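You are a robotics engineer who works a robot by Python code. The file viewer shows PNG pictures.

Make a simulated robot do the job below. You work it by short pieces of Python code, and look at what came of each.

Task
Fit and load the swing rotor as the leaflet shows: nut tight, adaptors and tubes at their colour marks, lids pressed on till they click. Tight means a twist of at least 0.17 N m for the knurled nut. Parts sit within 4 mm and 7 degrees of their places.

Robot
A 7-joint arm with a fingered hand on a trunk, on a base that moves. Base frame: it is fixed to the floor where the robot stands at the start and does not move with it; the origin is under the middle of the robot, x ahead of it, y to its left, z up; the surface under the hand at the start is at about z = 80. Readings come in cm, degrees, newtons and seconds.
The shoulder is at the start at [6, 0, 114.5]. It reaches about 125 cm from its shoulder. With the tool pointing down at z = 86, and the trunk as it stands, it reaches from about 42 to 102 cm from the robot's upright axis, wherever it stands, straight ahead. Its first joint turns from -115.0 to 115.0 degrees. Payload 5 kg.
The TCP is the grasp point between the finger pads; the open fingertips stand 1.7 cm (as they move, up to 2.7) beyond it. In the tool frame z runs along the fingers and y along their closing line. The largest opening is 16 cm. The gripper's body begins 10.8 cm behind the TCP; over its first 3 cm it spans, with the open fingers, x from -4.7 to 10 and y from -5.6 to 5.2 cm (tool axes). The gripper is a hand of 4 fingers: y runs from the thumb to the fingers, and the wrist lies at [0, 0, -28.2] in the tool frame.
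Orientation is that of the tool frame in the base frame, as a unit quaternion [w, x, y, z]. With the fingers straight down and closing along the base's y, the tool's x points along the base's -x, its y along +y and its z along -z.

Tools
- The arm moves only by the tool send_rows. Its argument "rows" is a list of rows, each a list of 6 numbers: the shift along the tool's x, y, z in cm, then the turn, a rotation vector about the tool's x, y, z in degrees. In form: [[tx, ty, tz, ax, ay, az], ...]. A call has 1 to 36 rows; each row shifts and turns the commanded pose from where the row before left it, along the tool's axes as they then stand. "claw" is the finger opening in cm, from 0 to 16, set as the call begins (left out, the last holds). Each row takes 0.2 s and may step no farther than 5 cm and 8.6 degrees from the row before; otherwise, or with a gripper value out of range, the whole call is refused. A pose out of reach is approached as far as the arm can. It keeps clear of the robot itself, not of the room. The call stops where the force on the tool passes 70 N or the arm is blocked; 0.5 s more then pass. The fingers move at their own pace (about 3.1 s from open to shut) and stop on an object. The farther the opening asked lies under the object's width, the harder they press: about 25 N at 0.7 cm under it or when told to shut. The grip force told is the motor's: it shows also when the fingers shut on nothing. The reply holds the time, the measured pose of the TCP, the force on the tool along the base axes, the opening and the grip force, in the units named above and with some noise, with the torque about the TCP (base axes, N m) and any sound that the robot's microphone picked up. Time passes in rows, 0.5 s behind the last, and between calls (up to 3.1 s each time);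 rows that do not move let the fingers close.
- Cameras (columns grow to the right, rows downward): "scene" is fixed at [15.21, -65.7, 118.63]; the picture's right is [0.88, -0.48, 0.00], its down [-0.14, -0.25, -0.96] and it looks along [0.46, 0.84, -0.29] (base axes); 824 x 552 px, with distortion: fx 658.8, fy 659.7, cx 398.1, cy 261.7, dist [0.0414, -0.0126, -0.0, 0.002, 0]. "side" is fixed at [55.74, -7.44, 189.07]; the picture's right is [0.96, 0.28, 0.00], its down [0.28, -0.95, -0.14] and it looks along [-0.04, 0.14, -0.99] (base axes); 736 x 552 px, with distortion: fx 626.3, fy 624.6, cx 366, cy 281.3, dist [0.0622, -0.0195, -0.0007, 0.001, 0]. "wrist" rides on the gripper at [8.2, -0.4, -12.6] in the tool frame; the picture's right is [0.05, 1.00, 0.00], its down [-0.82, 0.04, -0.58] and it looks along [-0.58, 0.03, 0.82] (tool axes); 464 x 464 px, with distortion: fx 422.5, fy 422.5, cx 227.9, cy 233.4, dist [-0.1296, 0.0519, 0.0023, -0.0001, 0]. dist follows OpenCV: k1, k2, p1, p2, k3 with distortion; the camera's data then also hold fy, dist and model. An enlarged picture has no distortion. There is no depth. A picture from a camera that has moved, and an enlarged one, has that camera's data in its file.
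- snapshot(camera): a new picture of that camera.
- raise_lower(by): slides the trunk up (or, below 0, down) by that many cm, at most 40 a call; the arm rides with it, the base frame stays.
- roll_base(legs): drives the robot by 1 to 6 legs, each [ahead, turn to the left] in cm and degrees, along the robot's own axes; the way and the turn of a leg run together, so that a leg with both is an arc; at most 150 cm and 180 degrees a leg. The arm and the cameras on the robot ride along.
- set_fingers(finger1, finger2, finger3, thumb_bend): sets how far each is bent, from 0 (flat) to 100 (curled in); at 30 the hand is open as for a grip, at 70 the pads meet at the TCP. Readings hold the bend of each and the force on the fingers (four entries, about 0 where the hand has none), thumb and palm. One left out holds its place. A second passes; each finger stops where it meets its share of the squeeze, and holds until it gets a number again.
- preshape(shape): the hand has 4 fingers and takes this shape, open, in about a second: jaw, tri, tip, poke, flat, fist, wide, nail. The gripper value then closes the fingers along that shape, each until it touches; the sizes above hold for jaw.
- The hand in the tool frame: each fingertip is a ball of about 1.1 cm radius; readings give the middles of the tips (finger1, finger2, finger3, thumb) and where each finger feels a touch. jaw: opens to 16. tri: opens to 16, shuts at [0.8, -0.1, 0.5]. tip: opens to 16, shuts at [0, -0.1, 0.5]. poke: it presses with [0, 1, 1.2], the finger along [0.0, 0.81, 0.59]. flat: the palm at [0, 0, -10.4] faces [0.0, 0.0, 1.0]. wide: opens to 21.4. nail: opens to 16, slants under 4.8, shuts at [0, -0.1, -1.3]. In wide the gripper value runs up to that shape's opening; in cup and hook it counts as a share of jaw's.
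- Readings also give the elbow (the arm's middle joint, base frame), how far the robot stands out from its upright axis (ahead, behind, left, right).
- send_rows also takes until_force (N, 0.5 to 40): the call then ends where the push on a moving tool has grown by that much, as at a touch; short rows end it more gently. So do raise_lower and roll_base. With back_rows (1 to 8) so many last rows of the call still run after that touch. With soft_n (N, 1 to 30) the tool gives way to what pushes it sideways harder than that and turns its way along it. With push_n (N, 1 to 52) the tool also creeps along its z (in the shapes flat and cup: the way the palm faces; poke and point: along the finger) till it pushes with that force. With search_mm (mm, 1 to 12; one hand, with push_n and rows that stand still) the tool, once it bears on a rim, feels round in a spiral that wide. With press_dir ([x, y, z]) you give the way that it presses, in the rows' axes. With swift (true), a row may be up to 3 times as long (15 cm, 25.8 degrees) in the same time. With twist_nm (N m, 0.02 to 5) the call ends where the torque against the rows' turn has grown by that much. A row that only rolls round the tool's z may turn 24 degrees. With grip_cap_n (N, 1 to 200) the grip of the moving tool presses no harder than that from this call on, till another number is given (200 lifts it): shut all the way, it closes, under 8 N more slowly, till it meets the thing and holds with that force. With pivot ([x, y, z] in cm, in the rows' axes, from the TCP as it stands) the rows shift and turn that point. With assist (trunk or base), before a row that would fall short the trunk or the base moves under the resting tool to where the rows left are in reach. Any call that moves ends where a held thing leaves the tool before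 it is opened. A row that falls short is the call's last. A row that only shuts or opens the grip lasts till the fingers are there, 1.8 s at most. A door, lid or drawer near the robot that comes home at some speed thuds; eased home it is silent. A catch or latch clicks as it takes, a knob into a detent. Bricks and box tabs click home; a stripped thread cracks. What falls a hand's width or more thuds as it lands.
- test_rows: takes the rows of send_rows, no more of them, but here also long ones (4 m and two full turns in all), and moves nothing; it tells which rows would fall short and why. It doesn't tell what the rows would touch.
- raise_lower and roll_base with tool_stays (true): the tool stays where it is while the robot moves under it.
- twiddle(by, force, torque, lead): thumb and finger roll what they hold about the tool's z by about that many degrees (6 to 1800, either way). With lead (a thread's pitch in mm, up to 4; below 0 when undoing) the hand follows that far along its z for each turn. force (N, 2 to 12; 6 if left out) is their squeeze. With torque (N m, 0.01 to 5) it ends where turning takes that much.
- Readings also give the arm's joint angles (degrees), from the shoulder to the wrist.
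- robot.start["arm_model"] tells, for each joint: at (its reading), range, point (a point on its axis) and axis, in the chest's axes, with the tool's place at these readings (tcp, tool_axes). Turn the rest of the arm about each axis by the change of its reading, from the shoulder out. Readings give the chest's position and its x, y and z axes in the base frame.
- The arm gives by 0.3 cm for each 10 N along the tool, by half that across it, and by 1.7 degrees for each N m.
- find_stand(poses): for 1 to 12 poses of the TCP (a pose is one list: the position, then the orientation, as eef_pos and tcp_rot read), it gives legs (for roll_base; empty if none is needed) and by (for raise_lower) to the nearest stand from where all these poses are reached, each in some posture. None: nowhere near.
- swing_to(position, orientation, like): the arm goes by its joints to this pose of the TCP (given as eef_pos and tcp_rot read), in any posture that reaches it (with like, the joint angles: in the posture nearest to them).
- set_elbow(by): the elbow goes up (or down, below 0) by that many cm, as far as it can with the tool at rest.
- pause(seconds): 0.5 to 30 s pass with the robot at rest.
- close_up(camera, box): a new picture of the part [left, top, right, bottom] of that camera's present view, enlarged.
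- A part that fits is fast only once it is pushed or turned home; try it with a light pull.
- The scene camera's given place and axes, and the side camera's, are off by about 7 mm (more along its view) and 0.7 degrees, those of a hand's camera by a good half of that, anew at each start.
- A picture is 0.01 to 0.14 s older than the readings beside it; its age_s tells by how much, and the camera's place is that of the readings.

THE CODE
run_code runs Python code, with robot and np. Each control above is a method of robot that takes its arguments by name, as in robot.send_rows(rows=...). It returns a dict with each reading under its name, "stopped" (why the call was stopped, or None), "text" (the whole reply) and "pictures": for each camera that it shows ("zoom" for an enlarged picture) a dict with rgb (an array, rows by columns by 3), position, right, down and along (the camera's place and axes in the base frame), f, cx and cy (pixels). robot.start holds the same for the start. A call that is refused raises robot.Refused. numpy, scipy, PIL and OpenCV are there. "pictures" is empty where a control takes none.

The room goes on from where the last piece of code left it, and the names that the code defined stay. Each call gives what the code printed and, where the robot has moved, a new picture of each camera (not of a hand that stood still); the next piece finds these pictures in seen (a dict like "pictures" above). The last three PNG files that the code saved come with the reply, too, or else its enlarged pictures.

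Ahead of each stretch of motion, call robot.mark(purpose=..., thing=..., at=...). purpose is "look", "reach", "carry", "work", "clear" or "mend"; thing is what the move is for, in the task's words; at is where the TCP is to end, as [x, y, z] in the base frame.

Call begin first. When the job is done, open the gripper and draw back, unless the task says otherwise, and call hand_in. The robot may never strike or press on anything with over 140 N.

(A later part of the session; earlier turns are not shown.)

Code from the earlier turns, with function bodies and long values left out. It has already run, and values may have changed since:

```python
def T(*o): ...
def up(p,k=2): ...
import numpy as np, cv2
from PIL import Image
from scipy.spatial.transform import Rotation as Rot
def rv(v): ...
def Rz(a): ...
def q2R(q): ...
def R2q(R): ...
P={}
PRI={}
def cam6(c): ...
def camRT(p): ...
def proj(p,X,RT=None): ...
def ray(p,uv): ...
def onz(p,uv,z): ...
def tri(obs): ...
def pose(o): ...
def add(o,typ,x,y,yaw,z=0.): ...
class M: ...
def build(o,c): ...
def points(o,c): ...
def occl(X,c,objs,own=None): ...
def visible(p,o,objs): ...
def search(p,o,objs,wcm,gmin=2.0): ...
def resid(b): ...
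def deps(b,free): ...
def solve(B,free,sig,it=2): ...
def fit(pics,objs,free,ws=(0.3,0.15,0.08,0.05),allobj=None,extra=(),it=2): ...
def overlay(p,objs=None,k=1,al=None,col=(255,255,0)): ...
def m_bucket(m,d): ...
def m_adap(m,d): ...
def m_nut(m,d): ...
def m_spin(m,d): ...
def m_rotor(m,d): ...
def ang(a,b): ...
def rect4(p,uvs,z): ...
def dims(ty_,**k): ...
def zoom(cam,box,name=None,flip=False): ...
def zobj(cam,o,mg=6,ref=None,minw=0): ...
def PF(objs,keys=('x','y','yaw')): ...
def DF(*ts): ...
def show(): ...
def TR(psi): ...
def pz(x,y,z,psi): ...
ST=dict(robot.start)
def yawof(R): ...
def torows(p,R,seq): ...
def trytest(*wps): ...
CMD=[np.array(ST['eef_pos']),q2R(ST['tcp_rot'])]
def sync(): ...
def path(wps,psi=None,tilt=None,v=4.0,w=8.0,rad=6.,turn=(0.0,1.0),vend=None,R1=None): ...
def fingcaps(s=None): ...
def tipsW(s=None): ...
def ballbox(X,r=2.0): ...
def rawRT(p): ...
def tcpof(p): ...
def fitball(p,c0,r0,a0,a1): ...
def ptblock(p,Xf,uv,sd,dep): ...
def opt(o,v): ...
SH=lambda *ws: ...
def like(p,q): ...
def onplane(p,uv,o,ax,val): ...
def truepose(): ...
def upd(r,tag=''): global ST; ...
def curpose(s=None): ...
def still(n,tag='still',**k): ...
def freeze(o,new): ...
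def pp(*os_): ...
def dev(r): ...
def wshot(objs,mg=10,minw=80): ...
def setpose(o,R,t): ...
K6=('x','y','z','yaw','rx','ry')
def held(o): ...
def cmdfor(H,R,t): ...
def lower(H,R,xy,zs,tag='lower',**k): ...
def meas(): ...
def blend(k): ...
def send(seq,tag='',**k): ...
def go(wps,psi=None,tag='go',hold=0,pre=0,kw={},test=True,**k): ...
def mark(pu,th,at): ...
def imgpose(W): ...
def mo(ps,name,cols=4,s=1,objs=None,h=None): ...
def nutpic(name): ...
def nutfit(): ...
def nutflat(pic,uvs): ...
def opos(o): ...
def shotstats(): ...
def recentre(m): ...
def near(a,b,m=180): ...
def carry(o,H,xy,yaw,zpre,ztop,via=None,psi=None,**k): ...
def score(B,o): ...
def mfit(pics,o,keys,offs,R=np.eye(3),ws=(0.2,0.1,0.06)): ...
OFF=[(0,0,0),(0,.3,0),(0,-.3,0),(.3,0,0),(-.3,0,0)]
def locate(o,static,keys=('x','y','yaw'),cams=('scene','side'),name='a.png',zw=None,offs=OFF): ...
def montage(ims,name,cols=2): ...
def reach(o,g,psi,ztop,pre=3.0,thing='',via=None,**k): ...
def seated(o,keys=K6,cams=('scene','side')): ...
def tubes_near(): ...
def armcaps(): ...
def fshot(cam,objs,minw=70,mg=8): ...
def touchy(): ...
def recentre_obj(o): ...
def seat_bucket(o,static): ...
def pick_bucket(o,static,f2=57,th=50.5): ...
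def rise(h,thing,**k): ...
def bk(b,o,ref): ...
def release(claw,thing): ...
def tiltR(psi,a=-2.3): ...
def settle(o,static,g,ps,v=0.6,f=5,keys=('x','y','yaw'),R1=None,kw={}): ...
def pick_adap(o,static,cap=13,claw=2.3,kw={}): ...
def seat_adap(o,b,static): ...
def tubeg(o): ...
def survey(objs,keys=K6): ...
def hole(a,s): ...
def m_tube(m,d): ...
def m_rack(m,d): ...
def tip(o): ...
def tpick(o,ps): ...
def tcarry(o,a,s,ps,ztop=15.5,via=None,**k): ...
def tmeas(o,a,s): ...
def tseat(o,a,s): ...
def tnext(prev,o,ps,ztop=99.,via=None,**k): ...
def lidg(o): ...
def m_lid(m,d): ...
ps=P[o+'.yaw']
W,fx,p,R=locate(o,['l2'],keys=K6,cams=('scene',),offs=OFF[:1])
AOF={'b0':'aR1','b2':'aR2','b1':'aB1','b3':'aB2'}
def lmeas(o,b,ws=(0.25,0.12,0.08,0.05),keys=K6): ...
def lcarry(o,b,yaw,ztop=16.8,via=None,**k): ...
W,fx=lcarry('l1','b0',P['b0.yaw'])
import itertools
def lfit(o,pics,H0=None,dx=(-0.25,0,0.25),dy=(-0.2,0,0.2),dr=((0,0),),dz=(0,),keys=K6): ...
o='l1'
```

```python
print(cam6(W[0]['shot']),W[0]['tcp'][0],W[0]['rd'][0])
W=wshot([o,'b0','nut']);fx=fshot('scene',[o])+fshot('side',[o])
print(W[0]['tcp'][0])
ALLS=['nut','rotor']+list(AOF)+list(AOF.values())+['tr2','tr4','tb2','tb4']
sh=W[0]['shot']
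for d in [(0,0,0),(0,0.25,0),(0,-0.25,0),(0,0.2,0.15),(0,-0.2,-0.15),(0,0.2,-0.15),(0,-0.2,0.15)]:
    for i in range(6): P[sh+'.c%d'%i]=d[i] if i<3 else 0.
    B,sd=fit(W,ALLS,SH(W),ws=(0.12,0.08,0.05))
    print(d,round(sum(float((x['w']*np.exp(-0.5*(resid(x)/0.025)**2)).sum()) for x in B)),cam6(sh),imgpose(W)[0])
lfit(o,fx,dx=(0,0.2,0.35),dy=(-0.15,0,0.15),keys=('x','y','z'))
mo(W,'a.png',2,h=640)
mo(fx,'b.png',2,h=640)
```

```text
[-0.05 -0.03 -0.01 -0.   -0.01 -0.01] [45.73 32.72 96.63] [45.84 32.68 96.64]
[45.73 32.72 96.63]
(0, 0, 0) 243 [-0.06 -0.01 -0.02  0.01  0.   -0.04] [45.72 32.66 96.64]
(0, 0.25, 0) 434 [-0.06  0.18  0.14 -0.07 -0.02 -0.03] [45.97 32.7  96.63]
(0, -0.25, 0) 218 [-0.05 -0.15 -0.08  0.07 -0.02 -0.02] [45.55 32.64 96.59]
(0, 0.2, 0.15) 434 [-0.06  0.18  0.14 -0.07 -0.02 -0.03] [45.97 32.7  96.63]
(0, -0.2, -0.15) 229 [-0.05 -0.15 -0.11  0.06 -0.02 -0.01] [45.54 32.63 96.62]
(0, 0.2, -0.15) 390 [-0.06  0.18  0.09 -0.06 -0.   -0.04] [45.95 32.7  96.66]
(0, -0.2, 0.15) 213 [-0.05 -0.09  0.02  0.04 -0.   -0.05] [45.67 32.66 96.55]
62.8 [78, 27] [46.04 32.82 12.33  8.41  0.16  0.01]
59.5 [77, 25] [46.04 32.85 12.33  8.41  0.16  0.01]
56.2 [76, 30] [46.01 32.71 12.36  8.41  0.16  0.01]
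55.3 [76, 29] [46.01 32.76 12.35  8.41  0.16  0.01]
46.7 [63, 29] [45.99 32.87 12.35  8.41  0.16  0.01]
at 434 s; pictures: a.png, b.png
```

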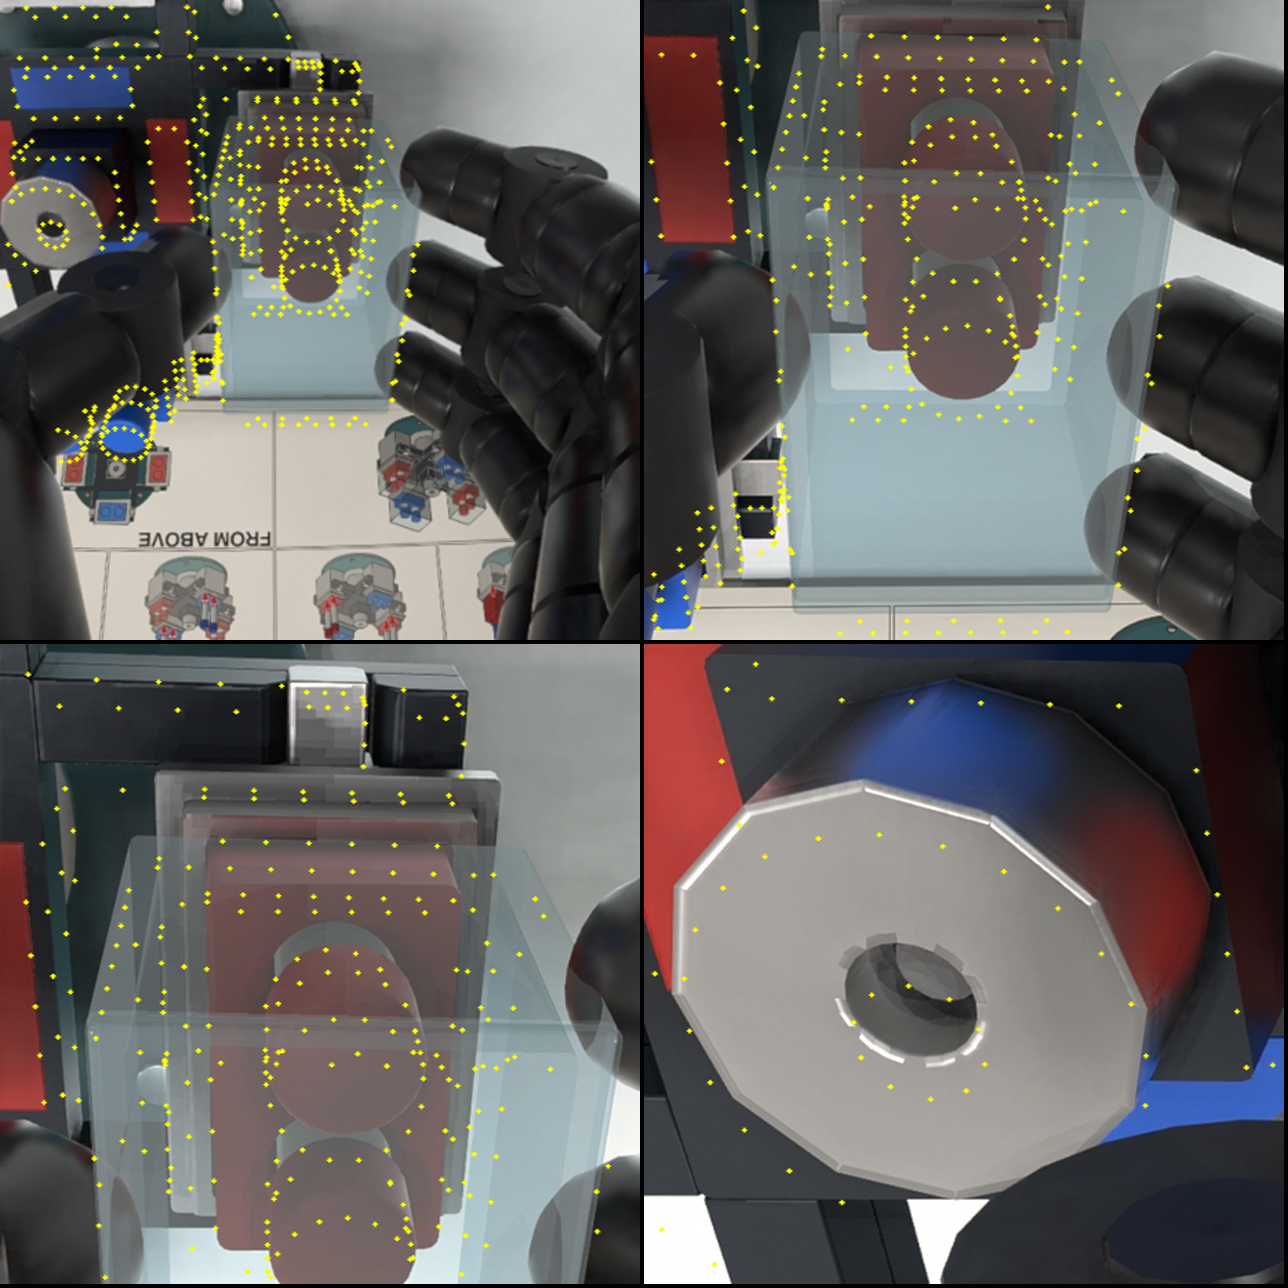

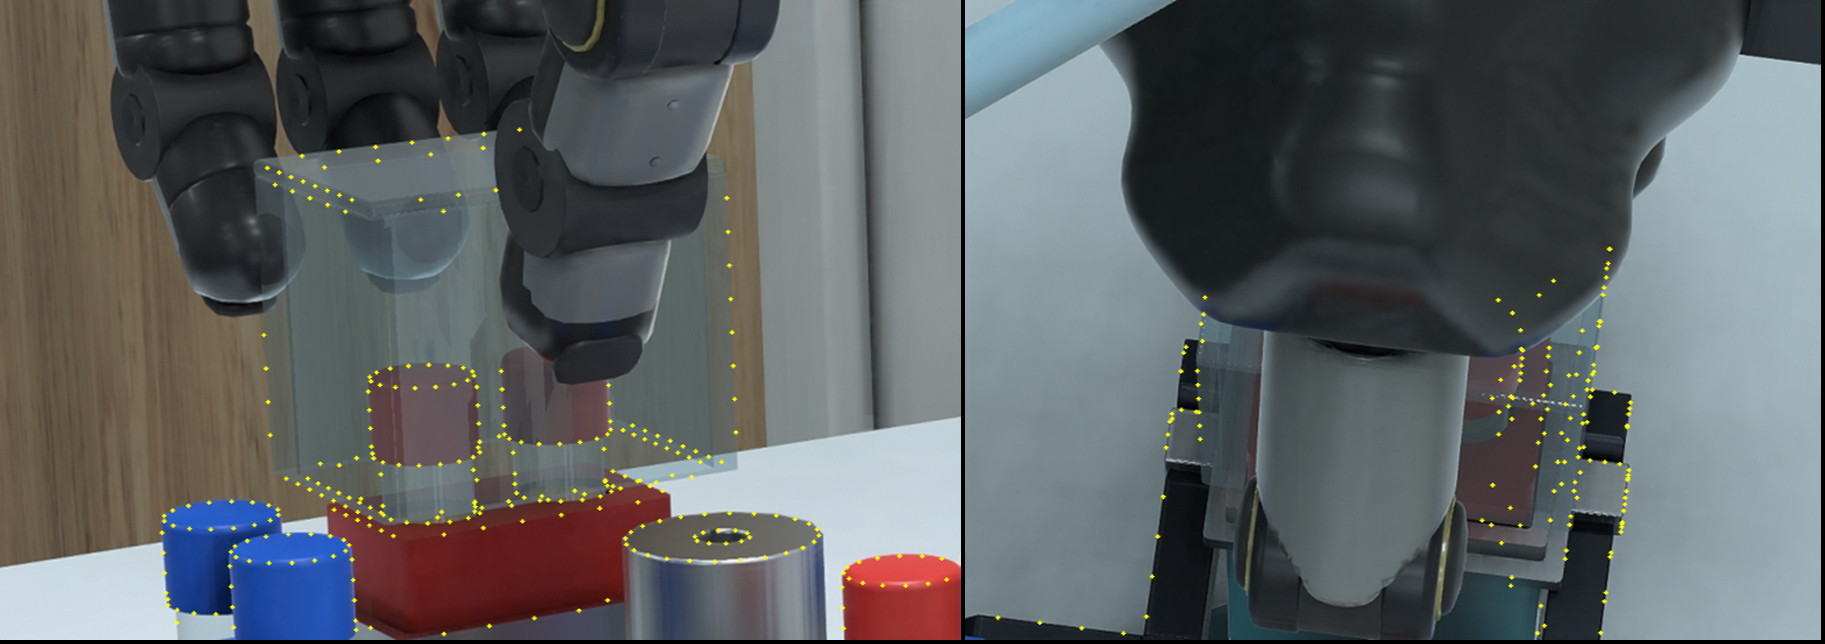

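```python
TUBES=['tb1','tb2','tb3','tb4','tr1','tr2','tr3','tr4']
ALLS=['nut','rotor']+list(AOF)+list(AOF.values())+TUBES
def sc_(B): return sum(float((x['w']*np.exp(-0.5*(resid(x)/0.025)**2)).sum()) for x in B)
def shotfit(W,objs):
    sh=W[0]['shot'];res=[]
    for i in range(3): PRI[sh+'.c%d'%i]=(0,0.15)
    for d in [(0,0,0),(0,0.2,0.15),(0,-0.2,-0.15),(0.2,0,0),(-0.2,0,0)]:
        for i in range(6): P[sh+'.c%d'%i]=d[i] if i<3 else 0.
        B,sd=fit(W,objs,SH(W),ws=(0.15,0.08,0.05),it=1);res.append((sc_(B),cam6(sh)))
    print('   shot scores',[round(a[0]) for a in res]);res.sort(key=lambda a:-a[0])
    for i in range(6): P[sh+'.c%d'%i]=res[0][1][i]
def lmeas(o,b,H,keys=K6):
    a=AOF[b];W=wshot([o,b,'nut']);fx=fshot('scene',[o])+fshot('side',[o]);st=[a,b,'nut','rotor']
    shotfit(W,ALLS);p,R=imgpose(W);setpose(o,R@H[0],p+R@H[1]);pp(o)
    B,sd=fit(W+fx,[o]+st,PF([o],keys)+SH(W),ws=(0.15,0.1,0.07,0.05));pp(o,b)
    print([(x['p']['cam'],x['o'],x['nv'],int((abs(resid(x))<0.04).sum())) for x in B if x['o'] in(o,b)])
    mo(W[:2]+fx,'a.png',2,h=600,objs=[o,b]);p,R=imgpose(W);print('cmd err',p-CMD[0],np.degrees(Rot.from_matrix(R@CMD[1].T).as_rotvec()))
    CMD[0],CMD[1]=p,R;return W,fx
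def lcarry(o,b,yaw,ztop=16.8,via=None,**k):
    H=held(o);xy=opos(b)[:2];mark('carry','lid',[xy[0],xy[1],P['table']+9.5+4.45])
    k.setdefault('turn',(0.12,0.8))
    carry(o,H,xy,yaw,12.4,ztop,v=3.6,rad=4.5,via=via,**k)
    return lmeas(o,b,H)
for k,v in zip(K6,[45.76,32.75,12.33,8.4,0.14,0.09]): P[o+'.'+k]=v
H=held(o)
W,fx=lmeas(o,'b0',H)
```

```text
shot scores [235, 434, 229, 98, 106]
l1 [46.04 32.79 12.33  8.41  0.14  0.06]
l1 [46.04 32.79 12.34  8.43  0.14  0.02]
b0 [45.96 32.92  3.    8.78  0.    0.  ]
[('wrist', 'l1', 114, 82), ('wrist', 'b0', 60, 34), ('wrist', 'l1', 114, 100), ('wrist', 'b0', 36, 29), ('wrist', 'l1', 75, 64), ('wrist', 'b0', 60, 56), ('scene', 'l1', 92, 78), ('scene', 'b0', 6, 6), ('side', 'l1', 45, 26), ('side', 'b0', 49, 45)]
cmd err [0.27 0.03 0.01] [-0.01 -0.04 -0.01]
at 434 s; pictures: a.png
```

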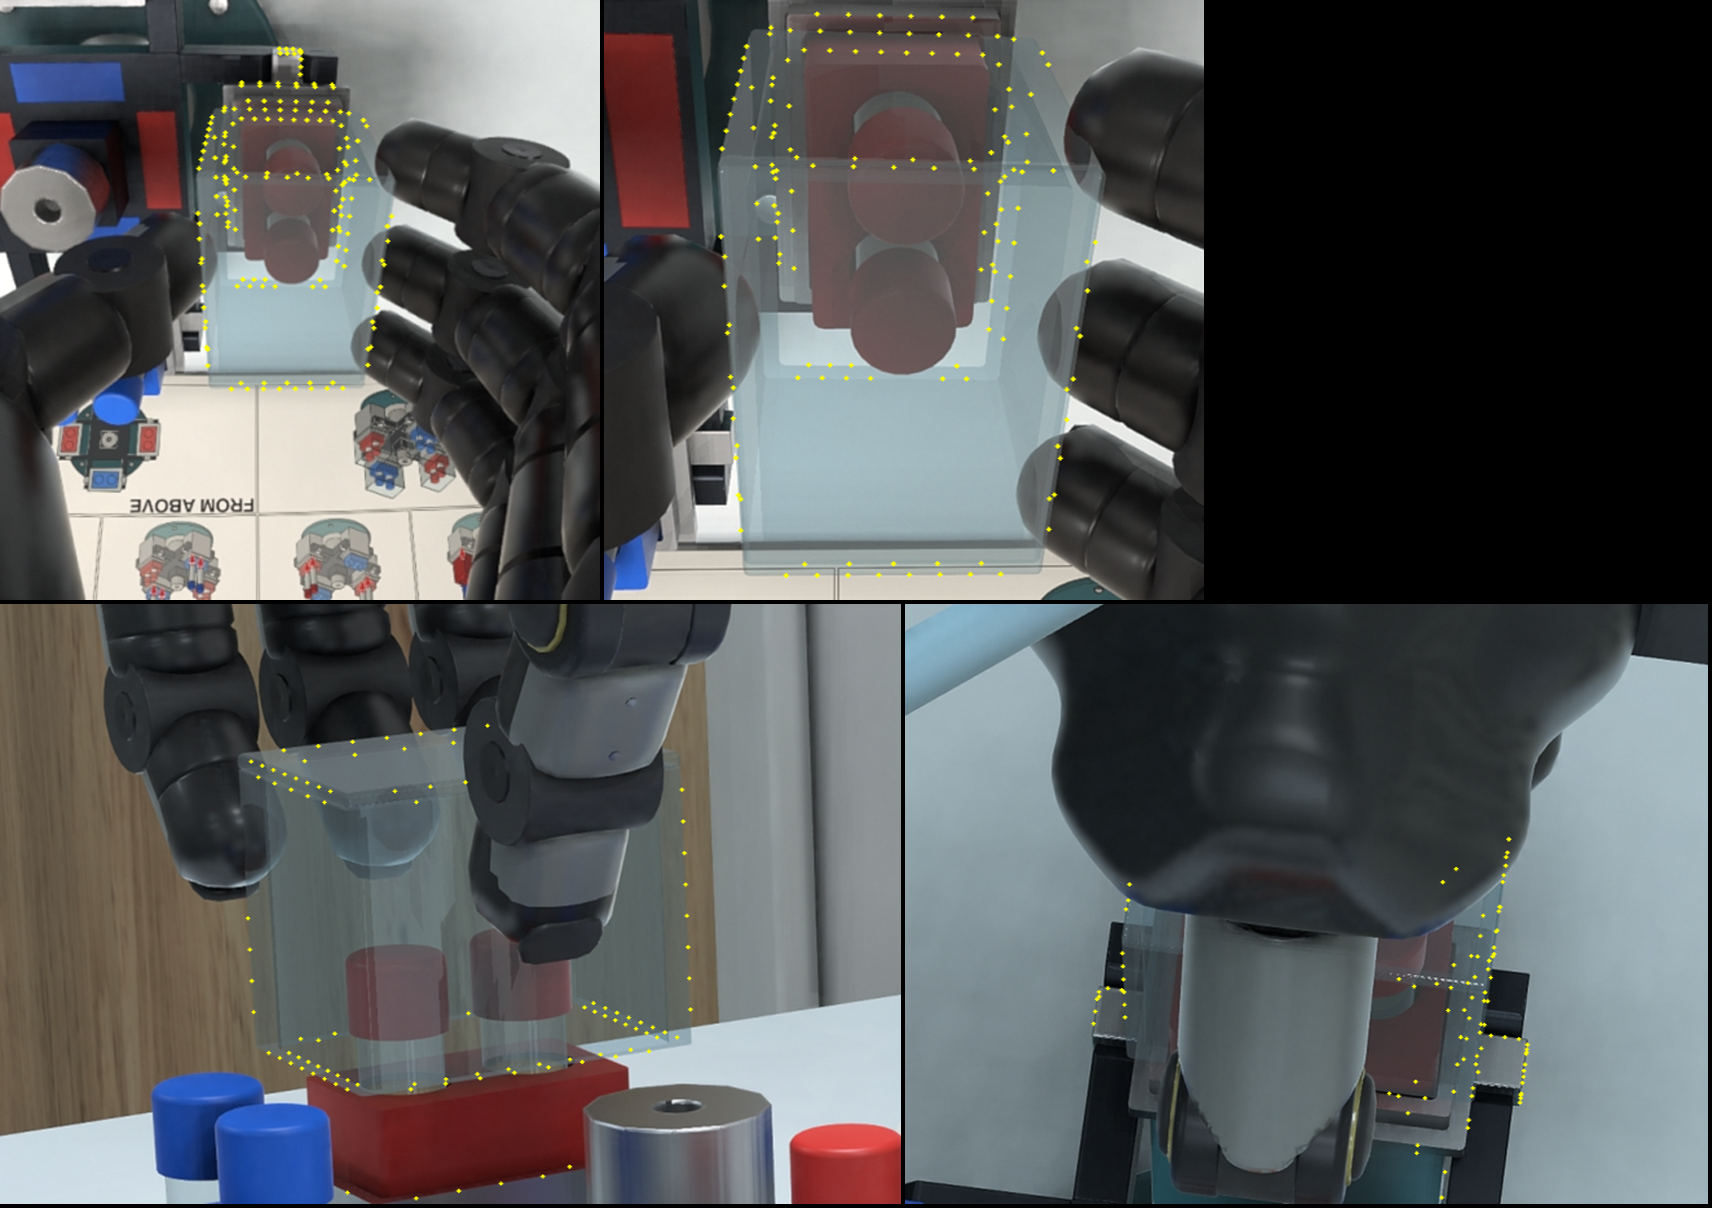

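```python
b='b0';H=held(o);yw=P[b+'.yaw'];xy=opos(b)[:2]
r=lower(H,Rz(yw),xy,[12.15,11.8,11.3,10.85,10.55,10.45],until_force=3)
setpose(o,CMD[1]@H[0],CMD[0]+CMD[1]@H[1])
W,fx=lmeas(o,b,H)
```

```text
lower t 435.4 pos [45.75 32.8  94.72] psi 8.8 tilt [3.05 0.24] F [0.4, -0.5, -1.2] M [0.0, 0.0, -0.02] gap 4.12 grip 14.6 ff [4.3, 4.4, 4.3, 0.0, 13.0, 0.1]  
   > touch: [[2.95, 2.27, 0.65], [0.02, 2.14, 0.64], [-2.98, 2.18, 0.64], [0.01, -2.28, 0.41]]
    err [-0.1  -0.02  0.05] [ 0.13 -0.03  0.13]
   shot scores [230, 424, 198, 116, 129]
l1 [45.96 32.97 10.52  8.87  0.11 -0.05]
l1 [45.95 32.99 10.53  8.85  0.87  0.04]
b0 [45.96 32.92  3.    8.78  0.    0.  ]
[('wrist', 'l1', 110, 92), ('wrist', 'b0', 59, 39), ('wrist', 'l1', 110, 96), ('wrist', 'b0', 37, 26), ('wrist', 'l1', 84, 79), ('wrist', 'b0', 59, 51), ('scene', 'l1', 54, 40), ('scene', 'b0', 13, 12), ('side', 'l1', 43, 31), ('side', 'b0', 53, 52)]
cmd err [0.03 0.06 0.05] [ 0.05 -0.05  0.02]
at 435 s; pictures: scene, wrist, side, a.png
```

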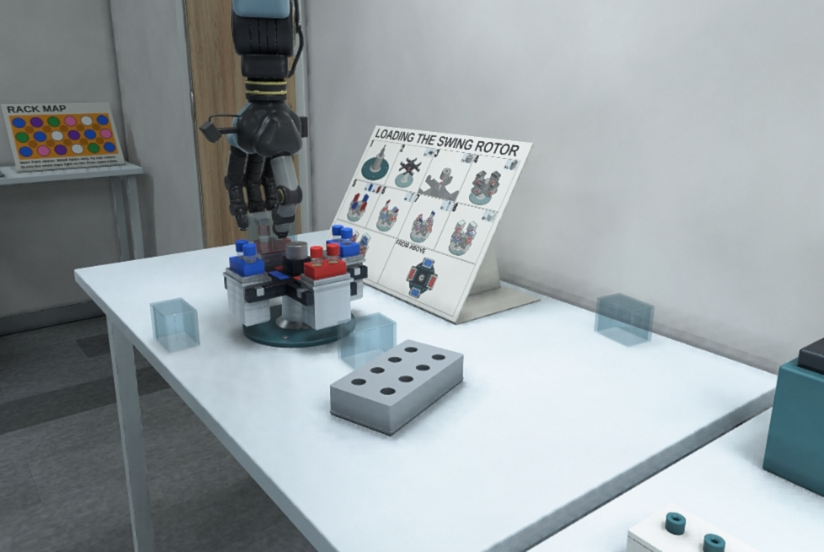

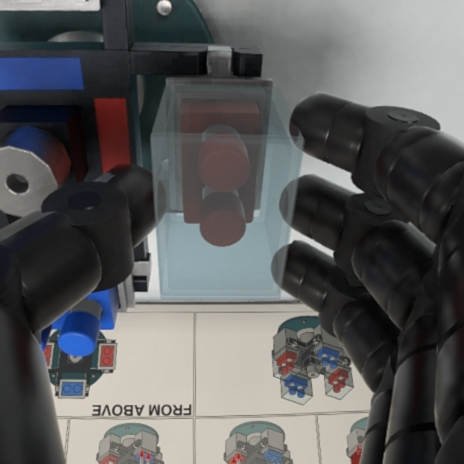

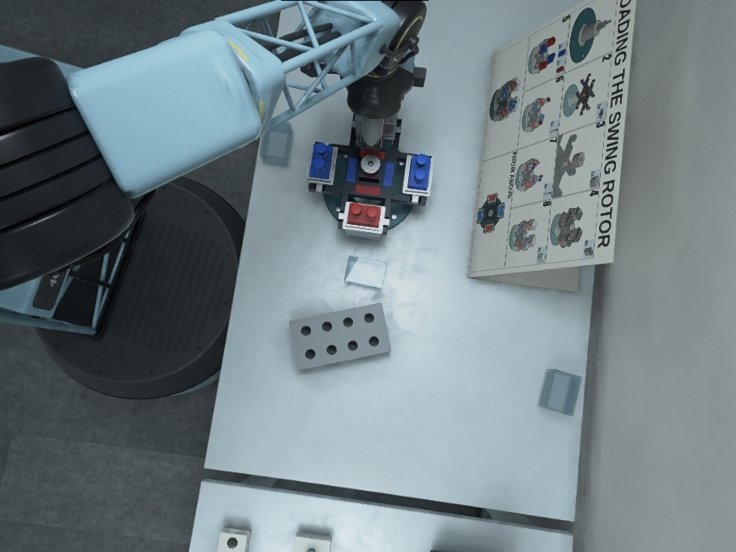

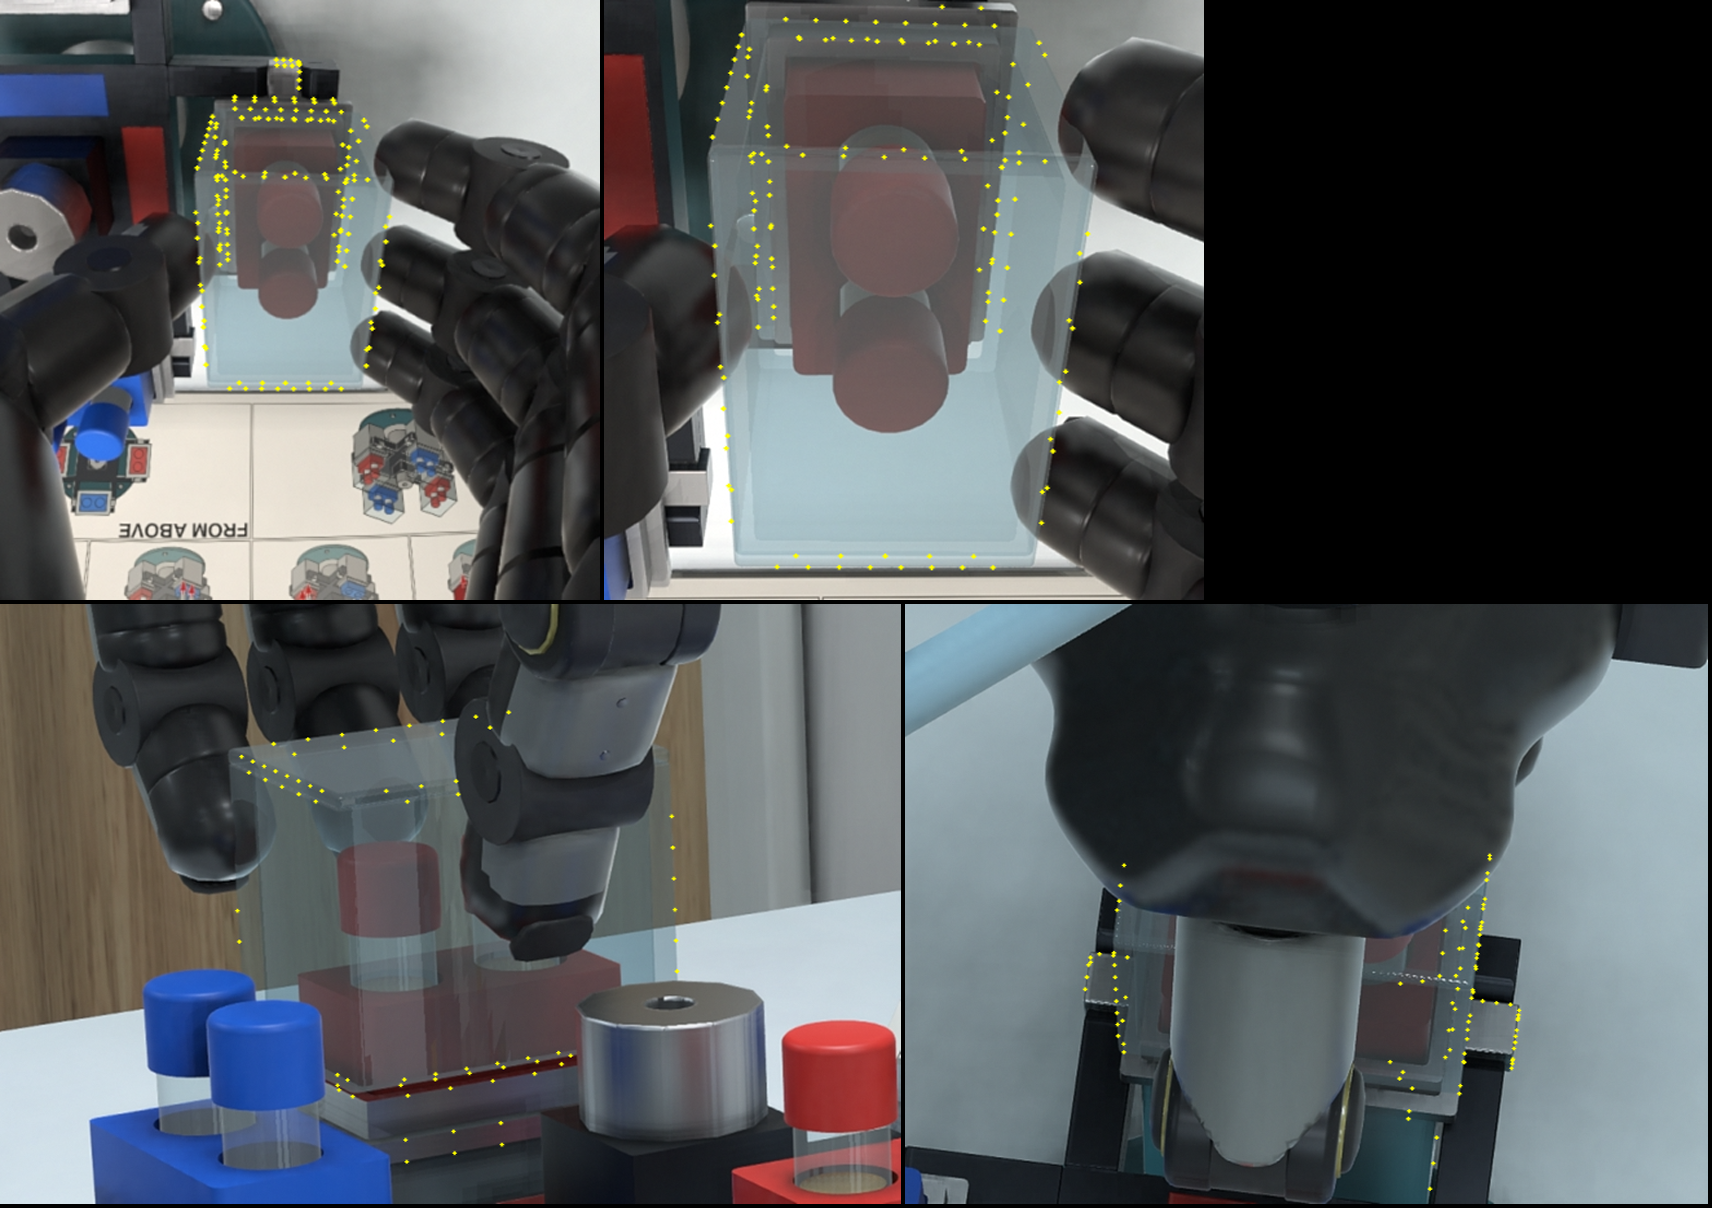

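```python
H=held(o);mark('work','lid',cmdfor(H,Rz(yw),[xy[0],xy[1],P['table']+9.5])[0])
r=lower(H,Rz(yw),xy,[10.45,10.3,10.15,10.0,9.85,9.7,9.55,9.4,9.25],until_force=5)
setpose(o,CMD[1]@H[0],CMD[0]+CMD[1]@H[1]);pp(o)
W,fx=lmeas(o,b,H)
```

```text
lower t 438.0 pos [45.9  32.86 93.86] psi 8.9 tilt [2.42 0.03] F [-0.8, 0.1, 1.5] M [-0.01, 0.03, 0.0] gap 4.16 grip 15.3 ff [4.6, 4.5, 4.5, 0.0, 13.2, 0.0] STOP: stopped in row 9: the force on the tool changed by as much as was asked; the commanded pose now lies on the row's line, as far along as the tool got
   > touch: [[2.93, 2.19, 0.66], [-0.03, 2.22, 0.61], [-3.01, 2.21, 0.63], [-0.01, -2.29, 0.49]]
   > heard: snap
   > stopped in row 9: the force on the tool changed by as much as was asked; the commanded pose now lies on the row's line, as far along as the tool got
l1 [45.96 32.92  9.57  8.78 -0.   -0.  ]
   shot scores [412, 209, 238, 149, 158]
l1 [45.97 32.91  9.53  8.9   0.17 -0.15]
l1 [45.96 32.9   9.55  8.85  0.26  0.07]
b0 [45.96 32.92  3.    8.78  0.    0.  ]
[('wrist', 'l1', 63, 53), ('wrist', 'b0', 58, 35), ('wrist', 'l1', 63, 61), ('wrist', 'b0', 46, 33), ('wrist', 'l1', 38, 38), ('wrist', 'b0', 58, 53), ('scene', 'l1', 36, 21), ('scene', 'b0', 13, 12), ('side', 'l1', 25, 21), ('side', 'b0', 59, 51)]
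cmd err [-0.01 -0.03 -0.03] [ 0.22 -0.16  0.14]
at 438 s; pictures: scene, wrist, side, a.png
```

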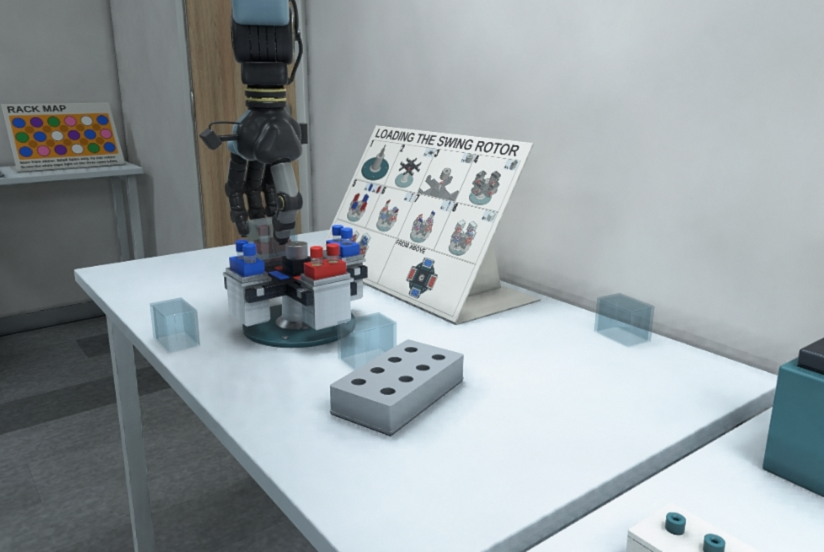

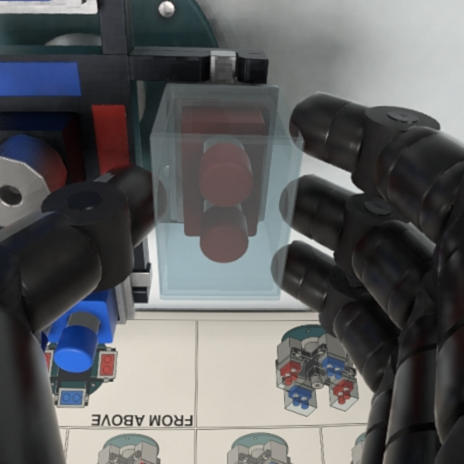

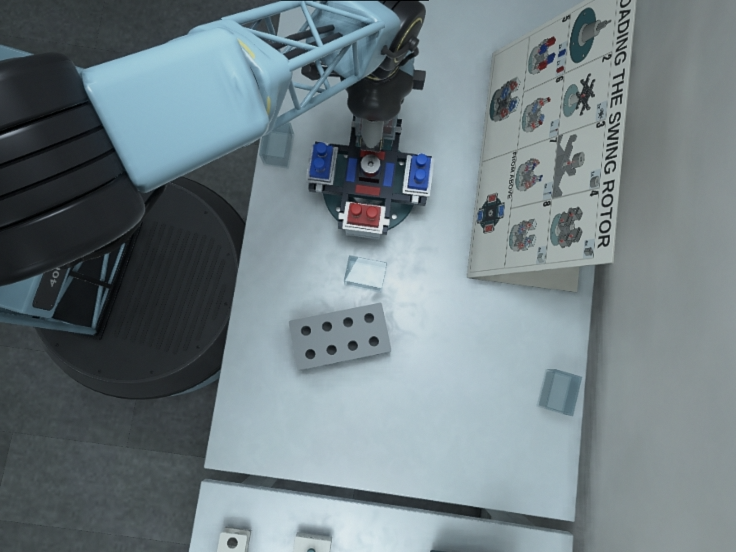

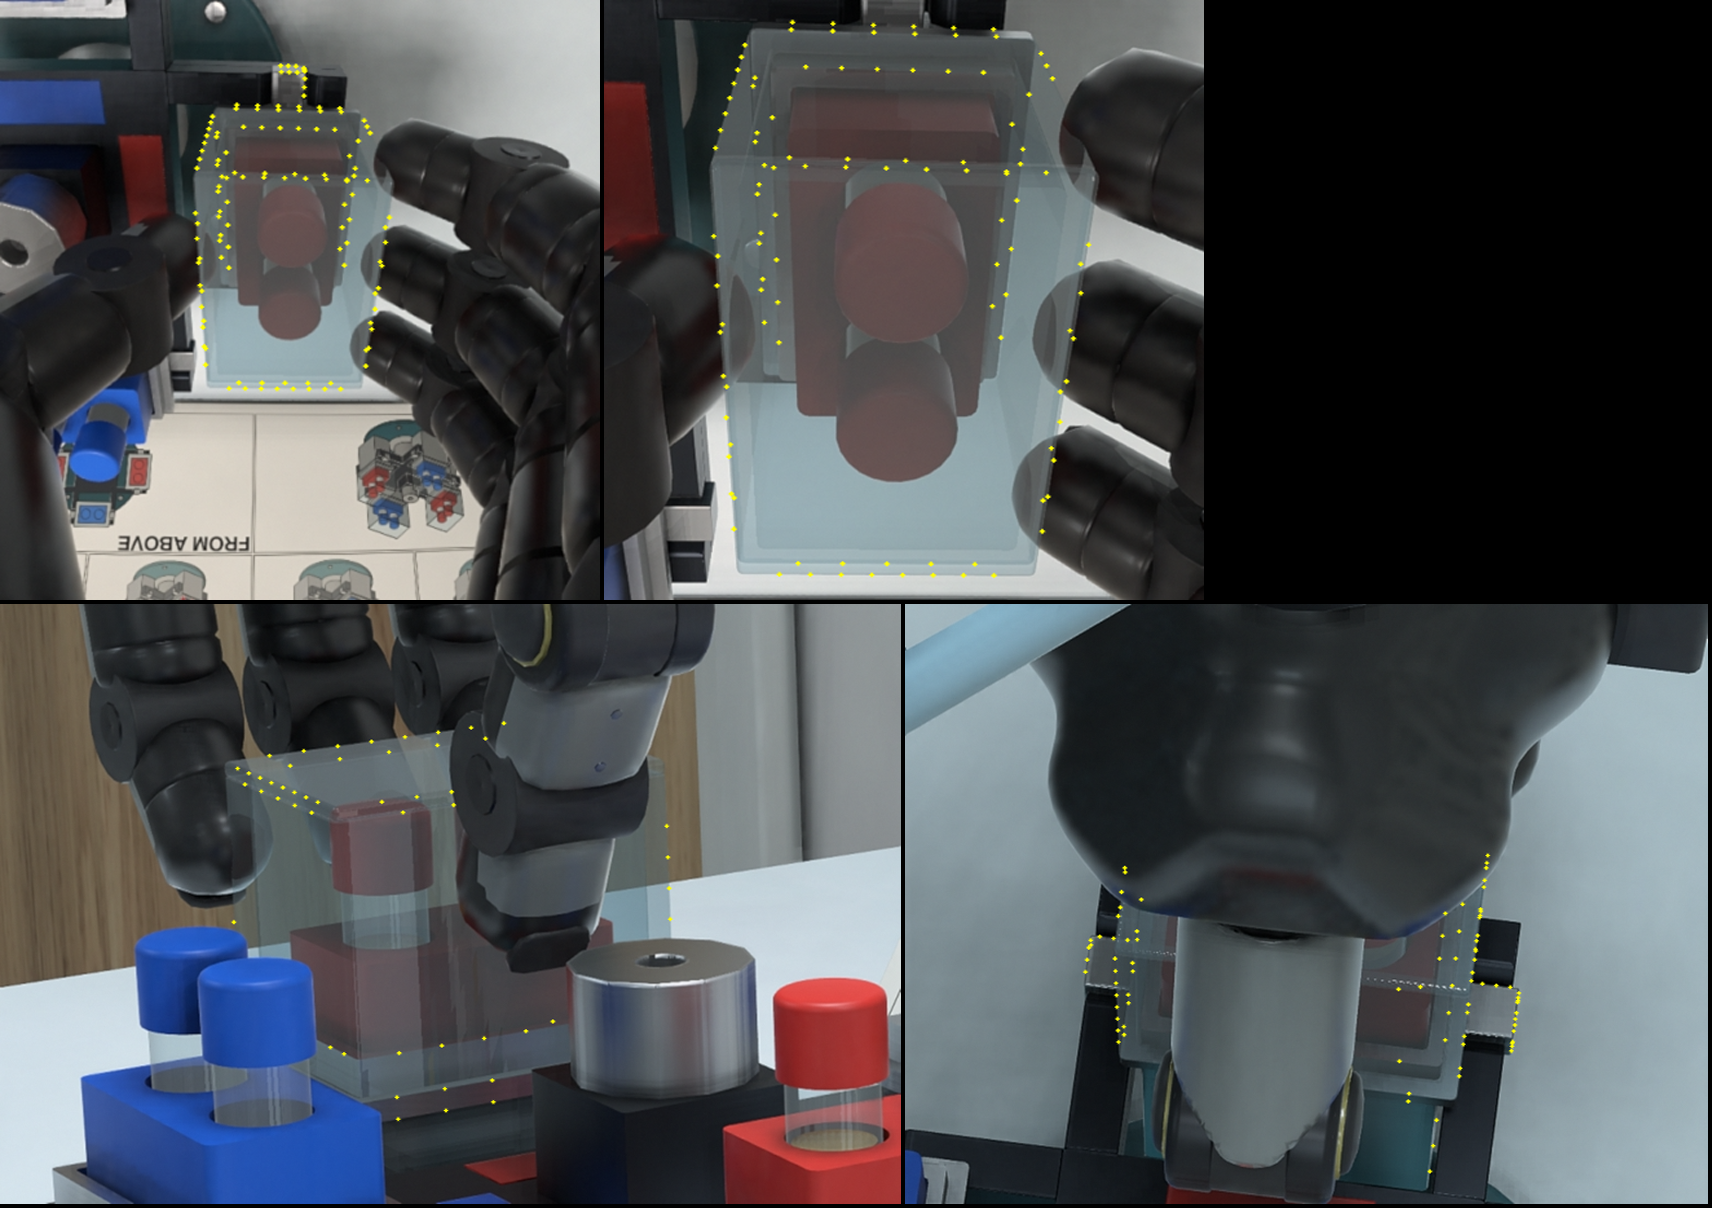

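```python
c0=CMD[0].copy();R_=CMD[1].copy()
f0=np.mean([robot.snapshot(camera='side')['ft_force'] for _ in range(3)],0) if 'ft_force' in robot.snapshot(camera='side') else None;print(f0)
send([(c0+[0,0,-0.12],R_),(c0+[0,0,-0.24],R_),(c0+[0,0,-0.24],R_)],'press',until_force=9)
send([(c0+[0,0,0.05],R_),(c0+[0,0,0.28],R_),(c0+[0,0,0.28],R_),(c0+[0,0,0.28],R_),(c0+[0,0,0.28],R_)],'pull')
Wp=wshot([o,b,'nut']);fp=fshot('scene',[b])+fshot('side',[b])
zb=P[b+'.z'];za=P['aR1.z']
for z0 in(3.0,3.2):
    P[b+'.z']=z0;P['aR1.z']=z0+0.4
    B,sd=fit(fp,[b,'aR1'],[b+'.z','aR1.z'],ws=(0.12,0.07,0.05));print(z0,P[b+'.z'],P['aR1.z'],sc_(B))
P[b+'.z']=zb;P['aR1.z']=za
mo(fp,'a.png',2,h=600,objs=[b,'aR1','tr2','tr4'])
```

```text
None
press t 438.8 pos [45.85 32.95 93.69] psi 8.9 tilt [2.31 0.04] F [-1.8, 0.0, 7.7] M [-0.04, 0.04, -0.03] gap 4.17 grip 15.0 ff [4.8, 4.9, 4.6, 0.0, 13.9, 0.0]  
   > touch: [[3.05, 2.27, 0.67], [-0.04, 2.22, 0.42], [-2.98, 2.18, 0.5], [0.0, -2.35, 0.31]]
    err [0.04 0.11 0.08] [-0.09  0.05 -0.05]
pull t 439.9 pos [45.67 32.92 93.94] psi 8.9 tilt [2.36 0.03] F [-0.5, 1.3, -3.8] M [-0.04, 0.02, 0.03] gap 4.16 grip 14.8 ff [4.2, 4.2, 4.1, 0.1, 12.6, 0.1]  
   > mean force: [-0.38, 0.01, -3.0]
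   > touch: [[2.98, 2.17, 0.64], [-0.01, 2.19, 0.44], [-2.94, 2.23, 0.5], [-0.01, -2.29, 0.39]]
    err [-0.06  0.06 -0.16] [-0.01  0.04  0.03]
3.0 3.059425034070178 3.4645502671059885 35.50933625075294
3.2 3.0629632932405033 3.596217998277327 27.96620754619601
at 440 s; pictures: scene, wrist, side, a.png
```

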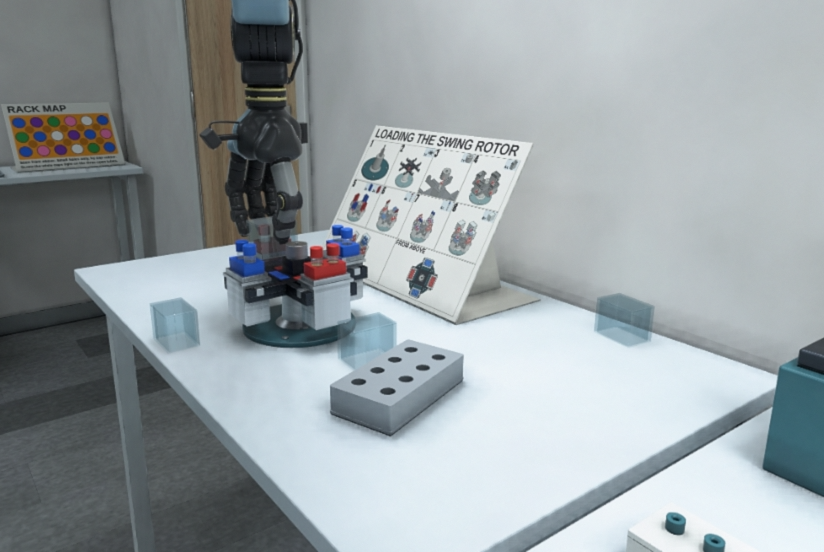

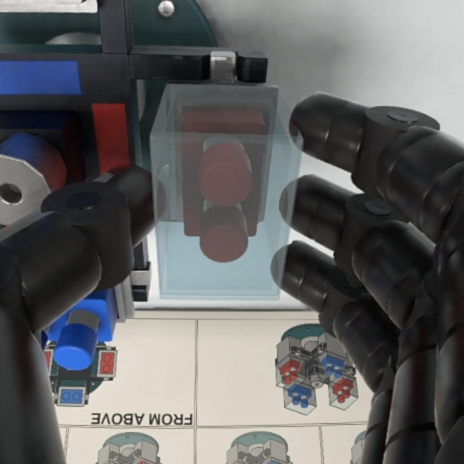

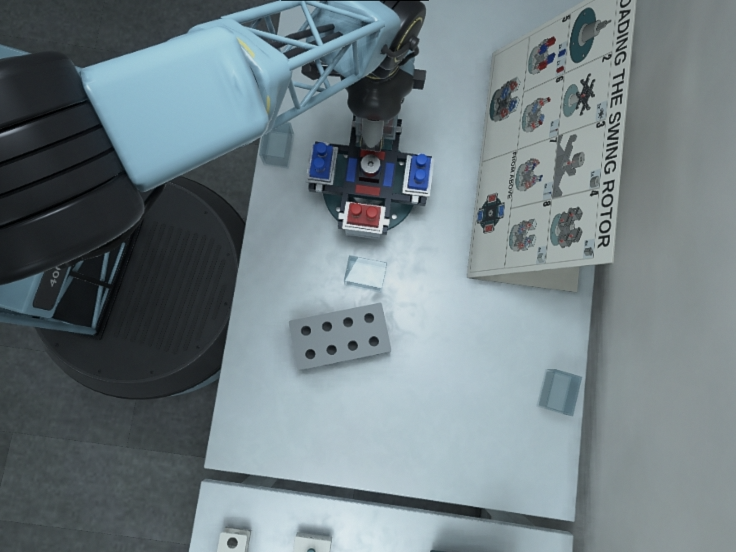

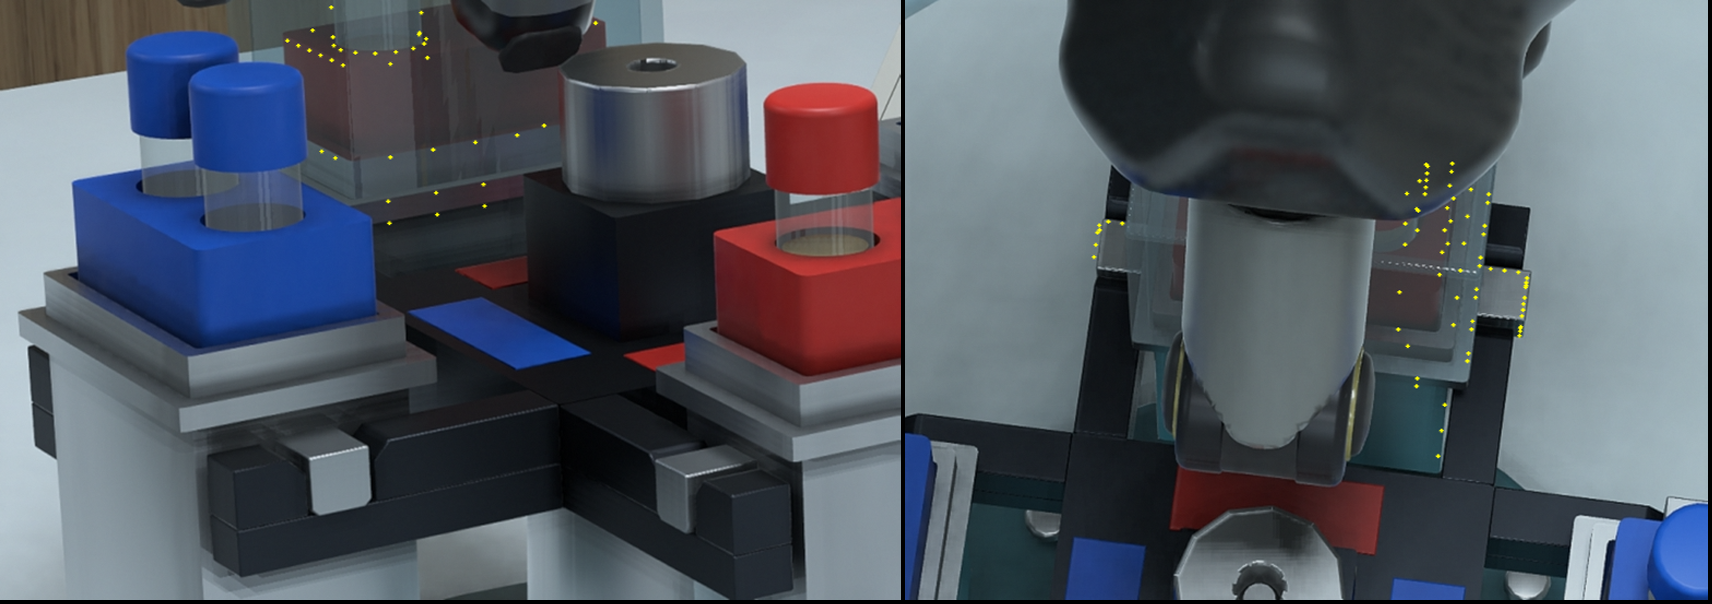

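```python
send([(c0+[0,0,0.05],R_),(c0+[0,0,-0.03],R_)],'ease')
def lseated(o,b):
    for k in('x','y','yaw'): P[o+'.'+k]=P[b+'.'+k]
    P[o+'.z']=9.52;P[o+'.rx']=P[o+'.ry']=0.
lseated('l1','b0')
release(5.7,'lid')
o='l2';ps=P[o+'.yaw']+90;print(ps)
reach(o,lidg(o),ps,100.,3.5,'lid',R1=tiltR(ps,-2.0),v=4,rad=4)
f=fshot('scene',['l1'])+fshot('side',['l1']);B,sd=fit(f,['l1','b0'],PF(['l1','b0'],K6),ws=(0.1,0.07,0.05));pp('l1','b0');mo(f,'b.png',2,h=560,objs=['l1','b0'])
W,fx,p,R=locate(o,['b1','aB1','tb1','tb3'],keys=('x','y','yaw'));CMD[0],CMD[1]=p,R
```

```text
ease t 440.5 pos [45.88 32.85 93.79] psi 8.8 tilt [2.43 0.04] F [-0.4, -0.2, 3.0] M [0.0, 0.03, -0.05] gap 4.16 grip 15.1 ff [4.5, 4.3, 4.4, 0.0, 13.3, 0.0]  
   > touch: [[3.01, 2.18, 0.62], [-0.03, 2.21, 0.51], [-3.02, 2.3, 0.47], [0.03, -2.29, 0.43]]
    err [-0.04 -0.04  0.02] [ 0.03 -0.01 -0.07]
open t 441.9 pos [45.74 32.83 93.72] psi 8.9 tilt [2.38 0.04] F [0.0, -0.4, 0.3] M [0.02, 0.01, 0.0] gap 5.67 grip 0.1 ff [0.0, 0.0, 0.0, 0.0, 0.0, 0.0]  
   > mean force: [-0.11, 0.15, 1.53]
    err [-0.05 -0.01 -0.1 ] [-0.05 -0.01  0.02]
8.042907350594419
go[12] t 444.6 pos [29.44 27.3  87.87] psi 8.4 tilt [1.81 0.44] F [-0.1, 0.2, 0.3] M [0.02, -0.04, 0.02] gap 5.68 grip 0.0 ff [0.0, 0.1, 0.0, 0.1, 0.0, 0.0]  
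    err [0.01 0.04 0.03] [-0.16  0.05  0.4 ]
l1 [45.98 32.92  9.54  8.74  0.03  0.  ]
b0 [45.95 32.93  3.01  8.76  0.12  0.21]
   scores [131, 79, 75, 68, 61]
l2 [ 29.46  27.25   0.   -82.     0.     0.  ]
   inliers [('wrist', 118, 85), ('wrist', 118, 98), ('scene', 118, 83), ('side', 59, 54)] shot [-0.05  0.03 -0.04 -0.01 -0.01  0.05]
   tcp [29.45 27.25 87.92] cmd err [-0.02 -0.02  0.01] [-0.08  0.13  0.16] obj in tool [-0.04 -0.26  8.  ]
at 445 s; pictures: scene, wrist, side, b.png, a.png
```

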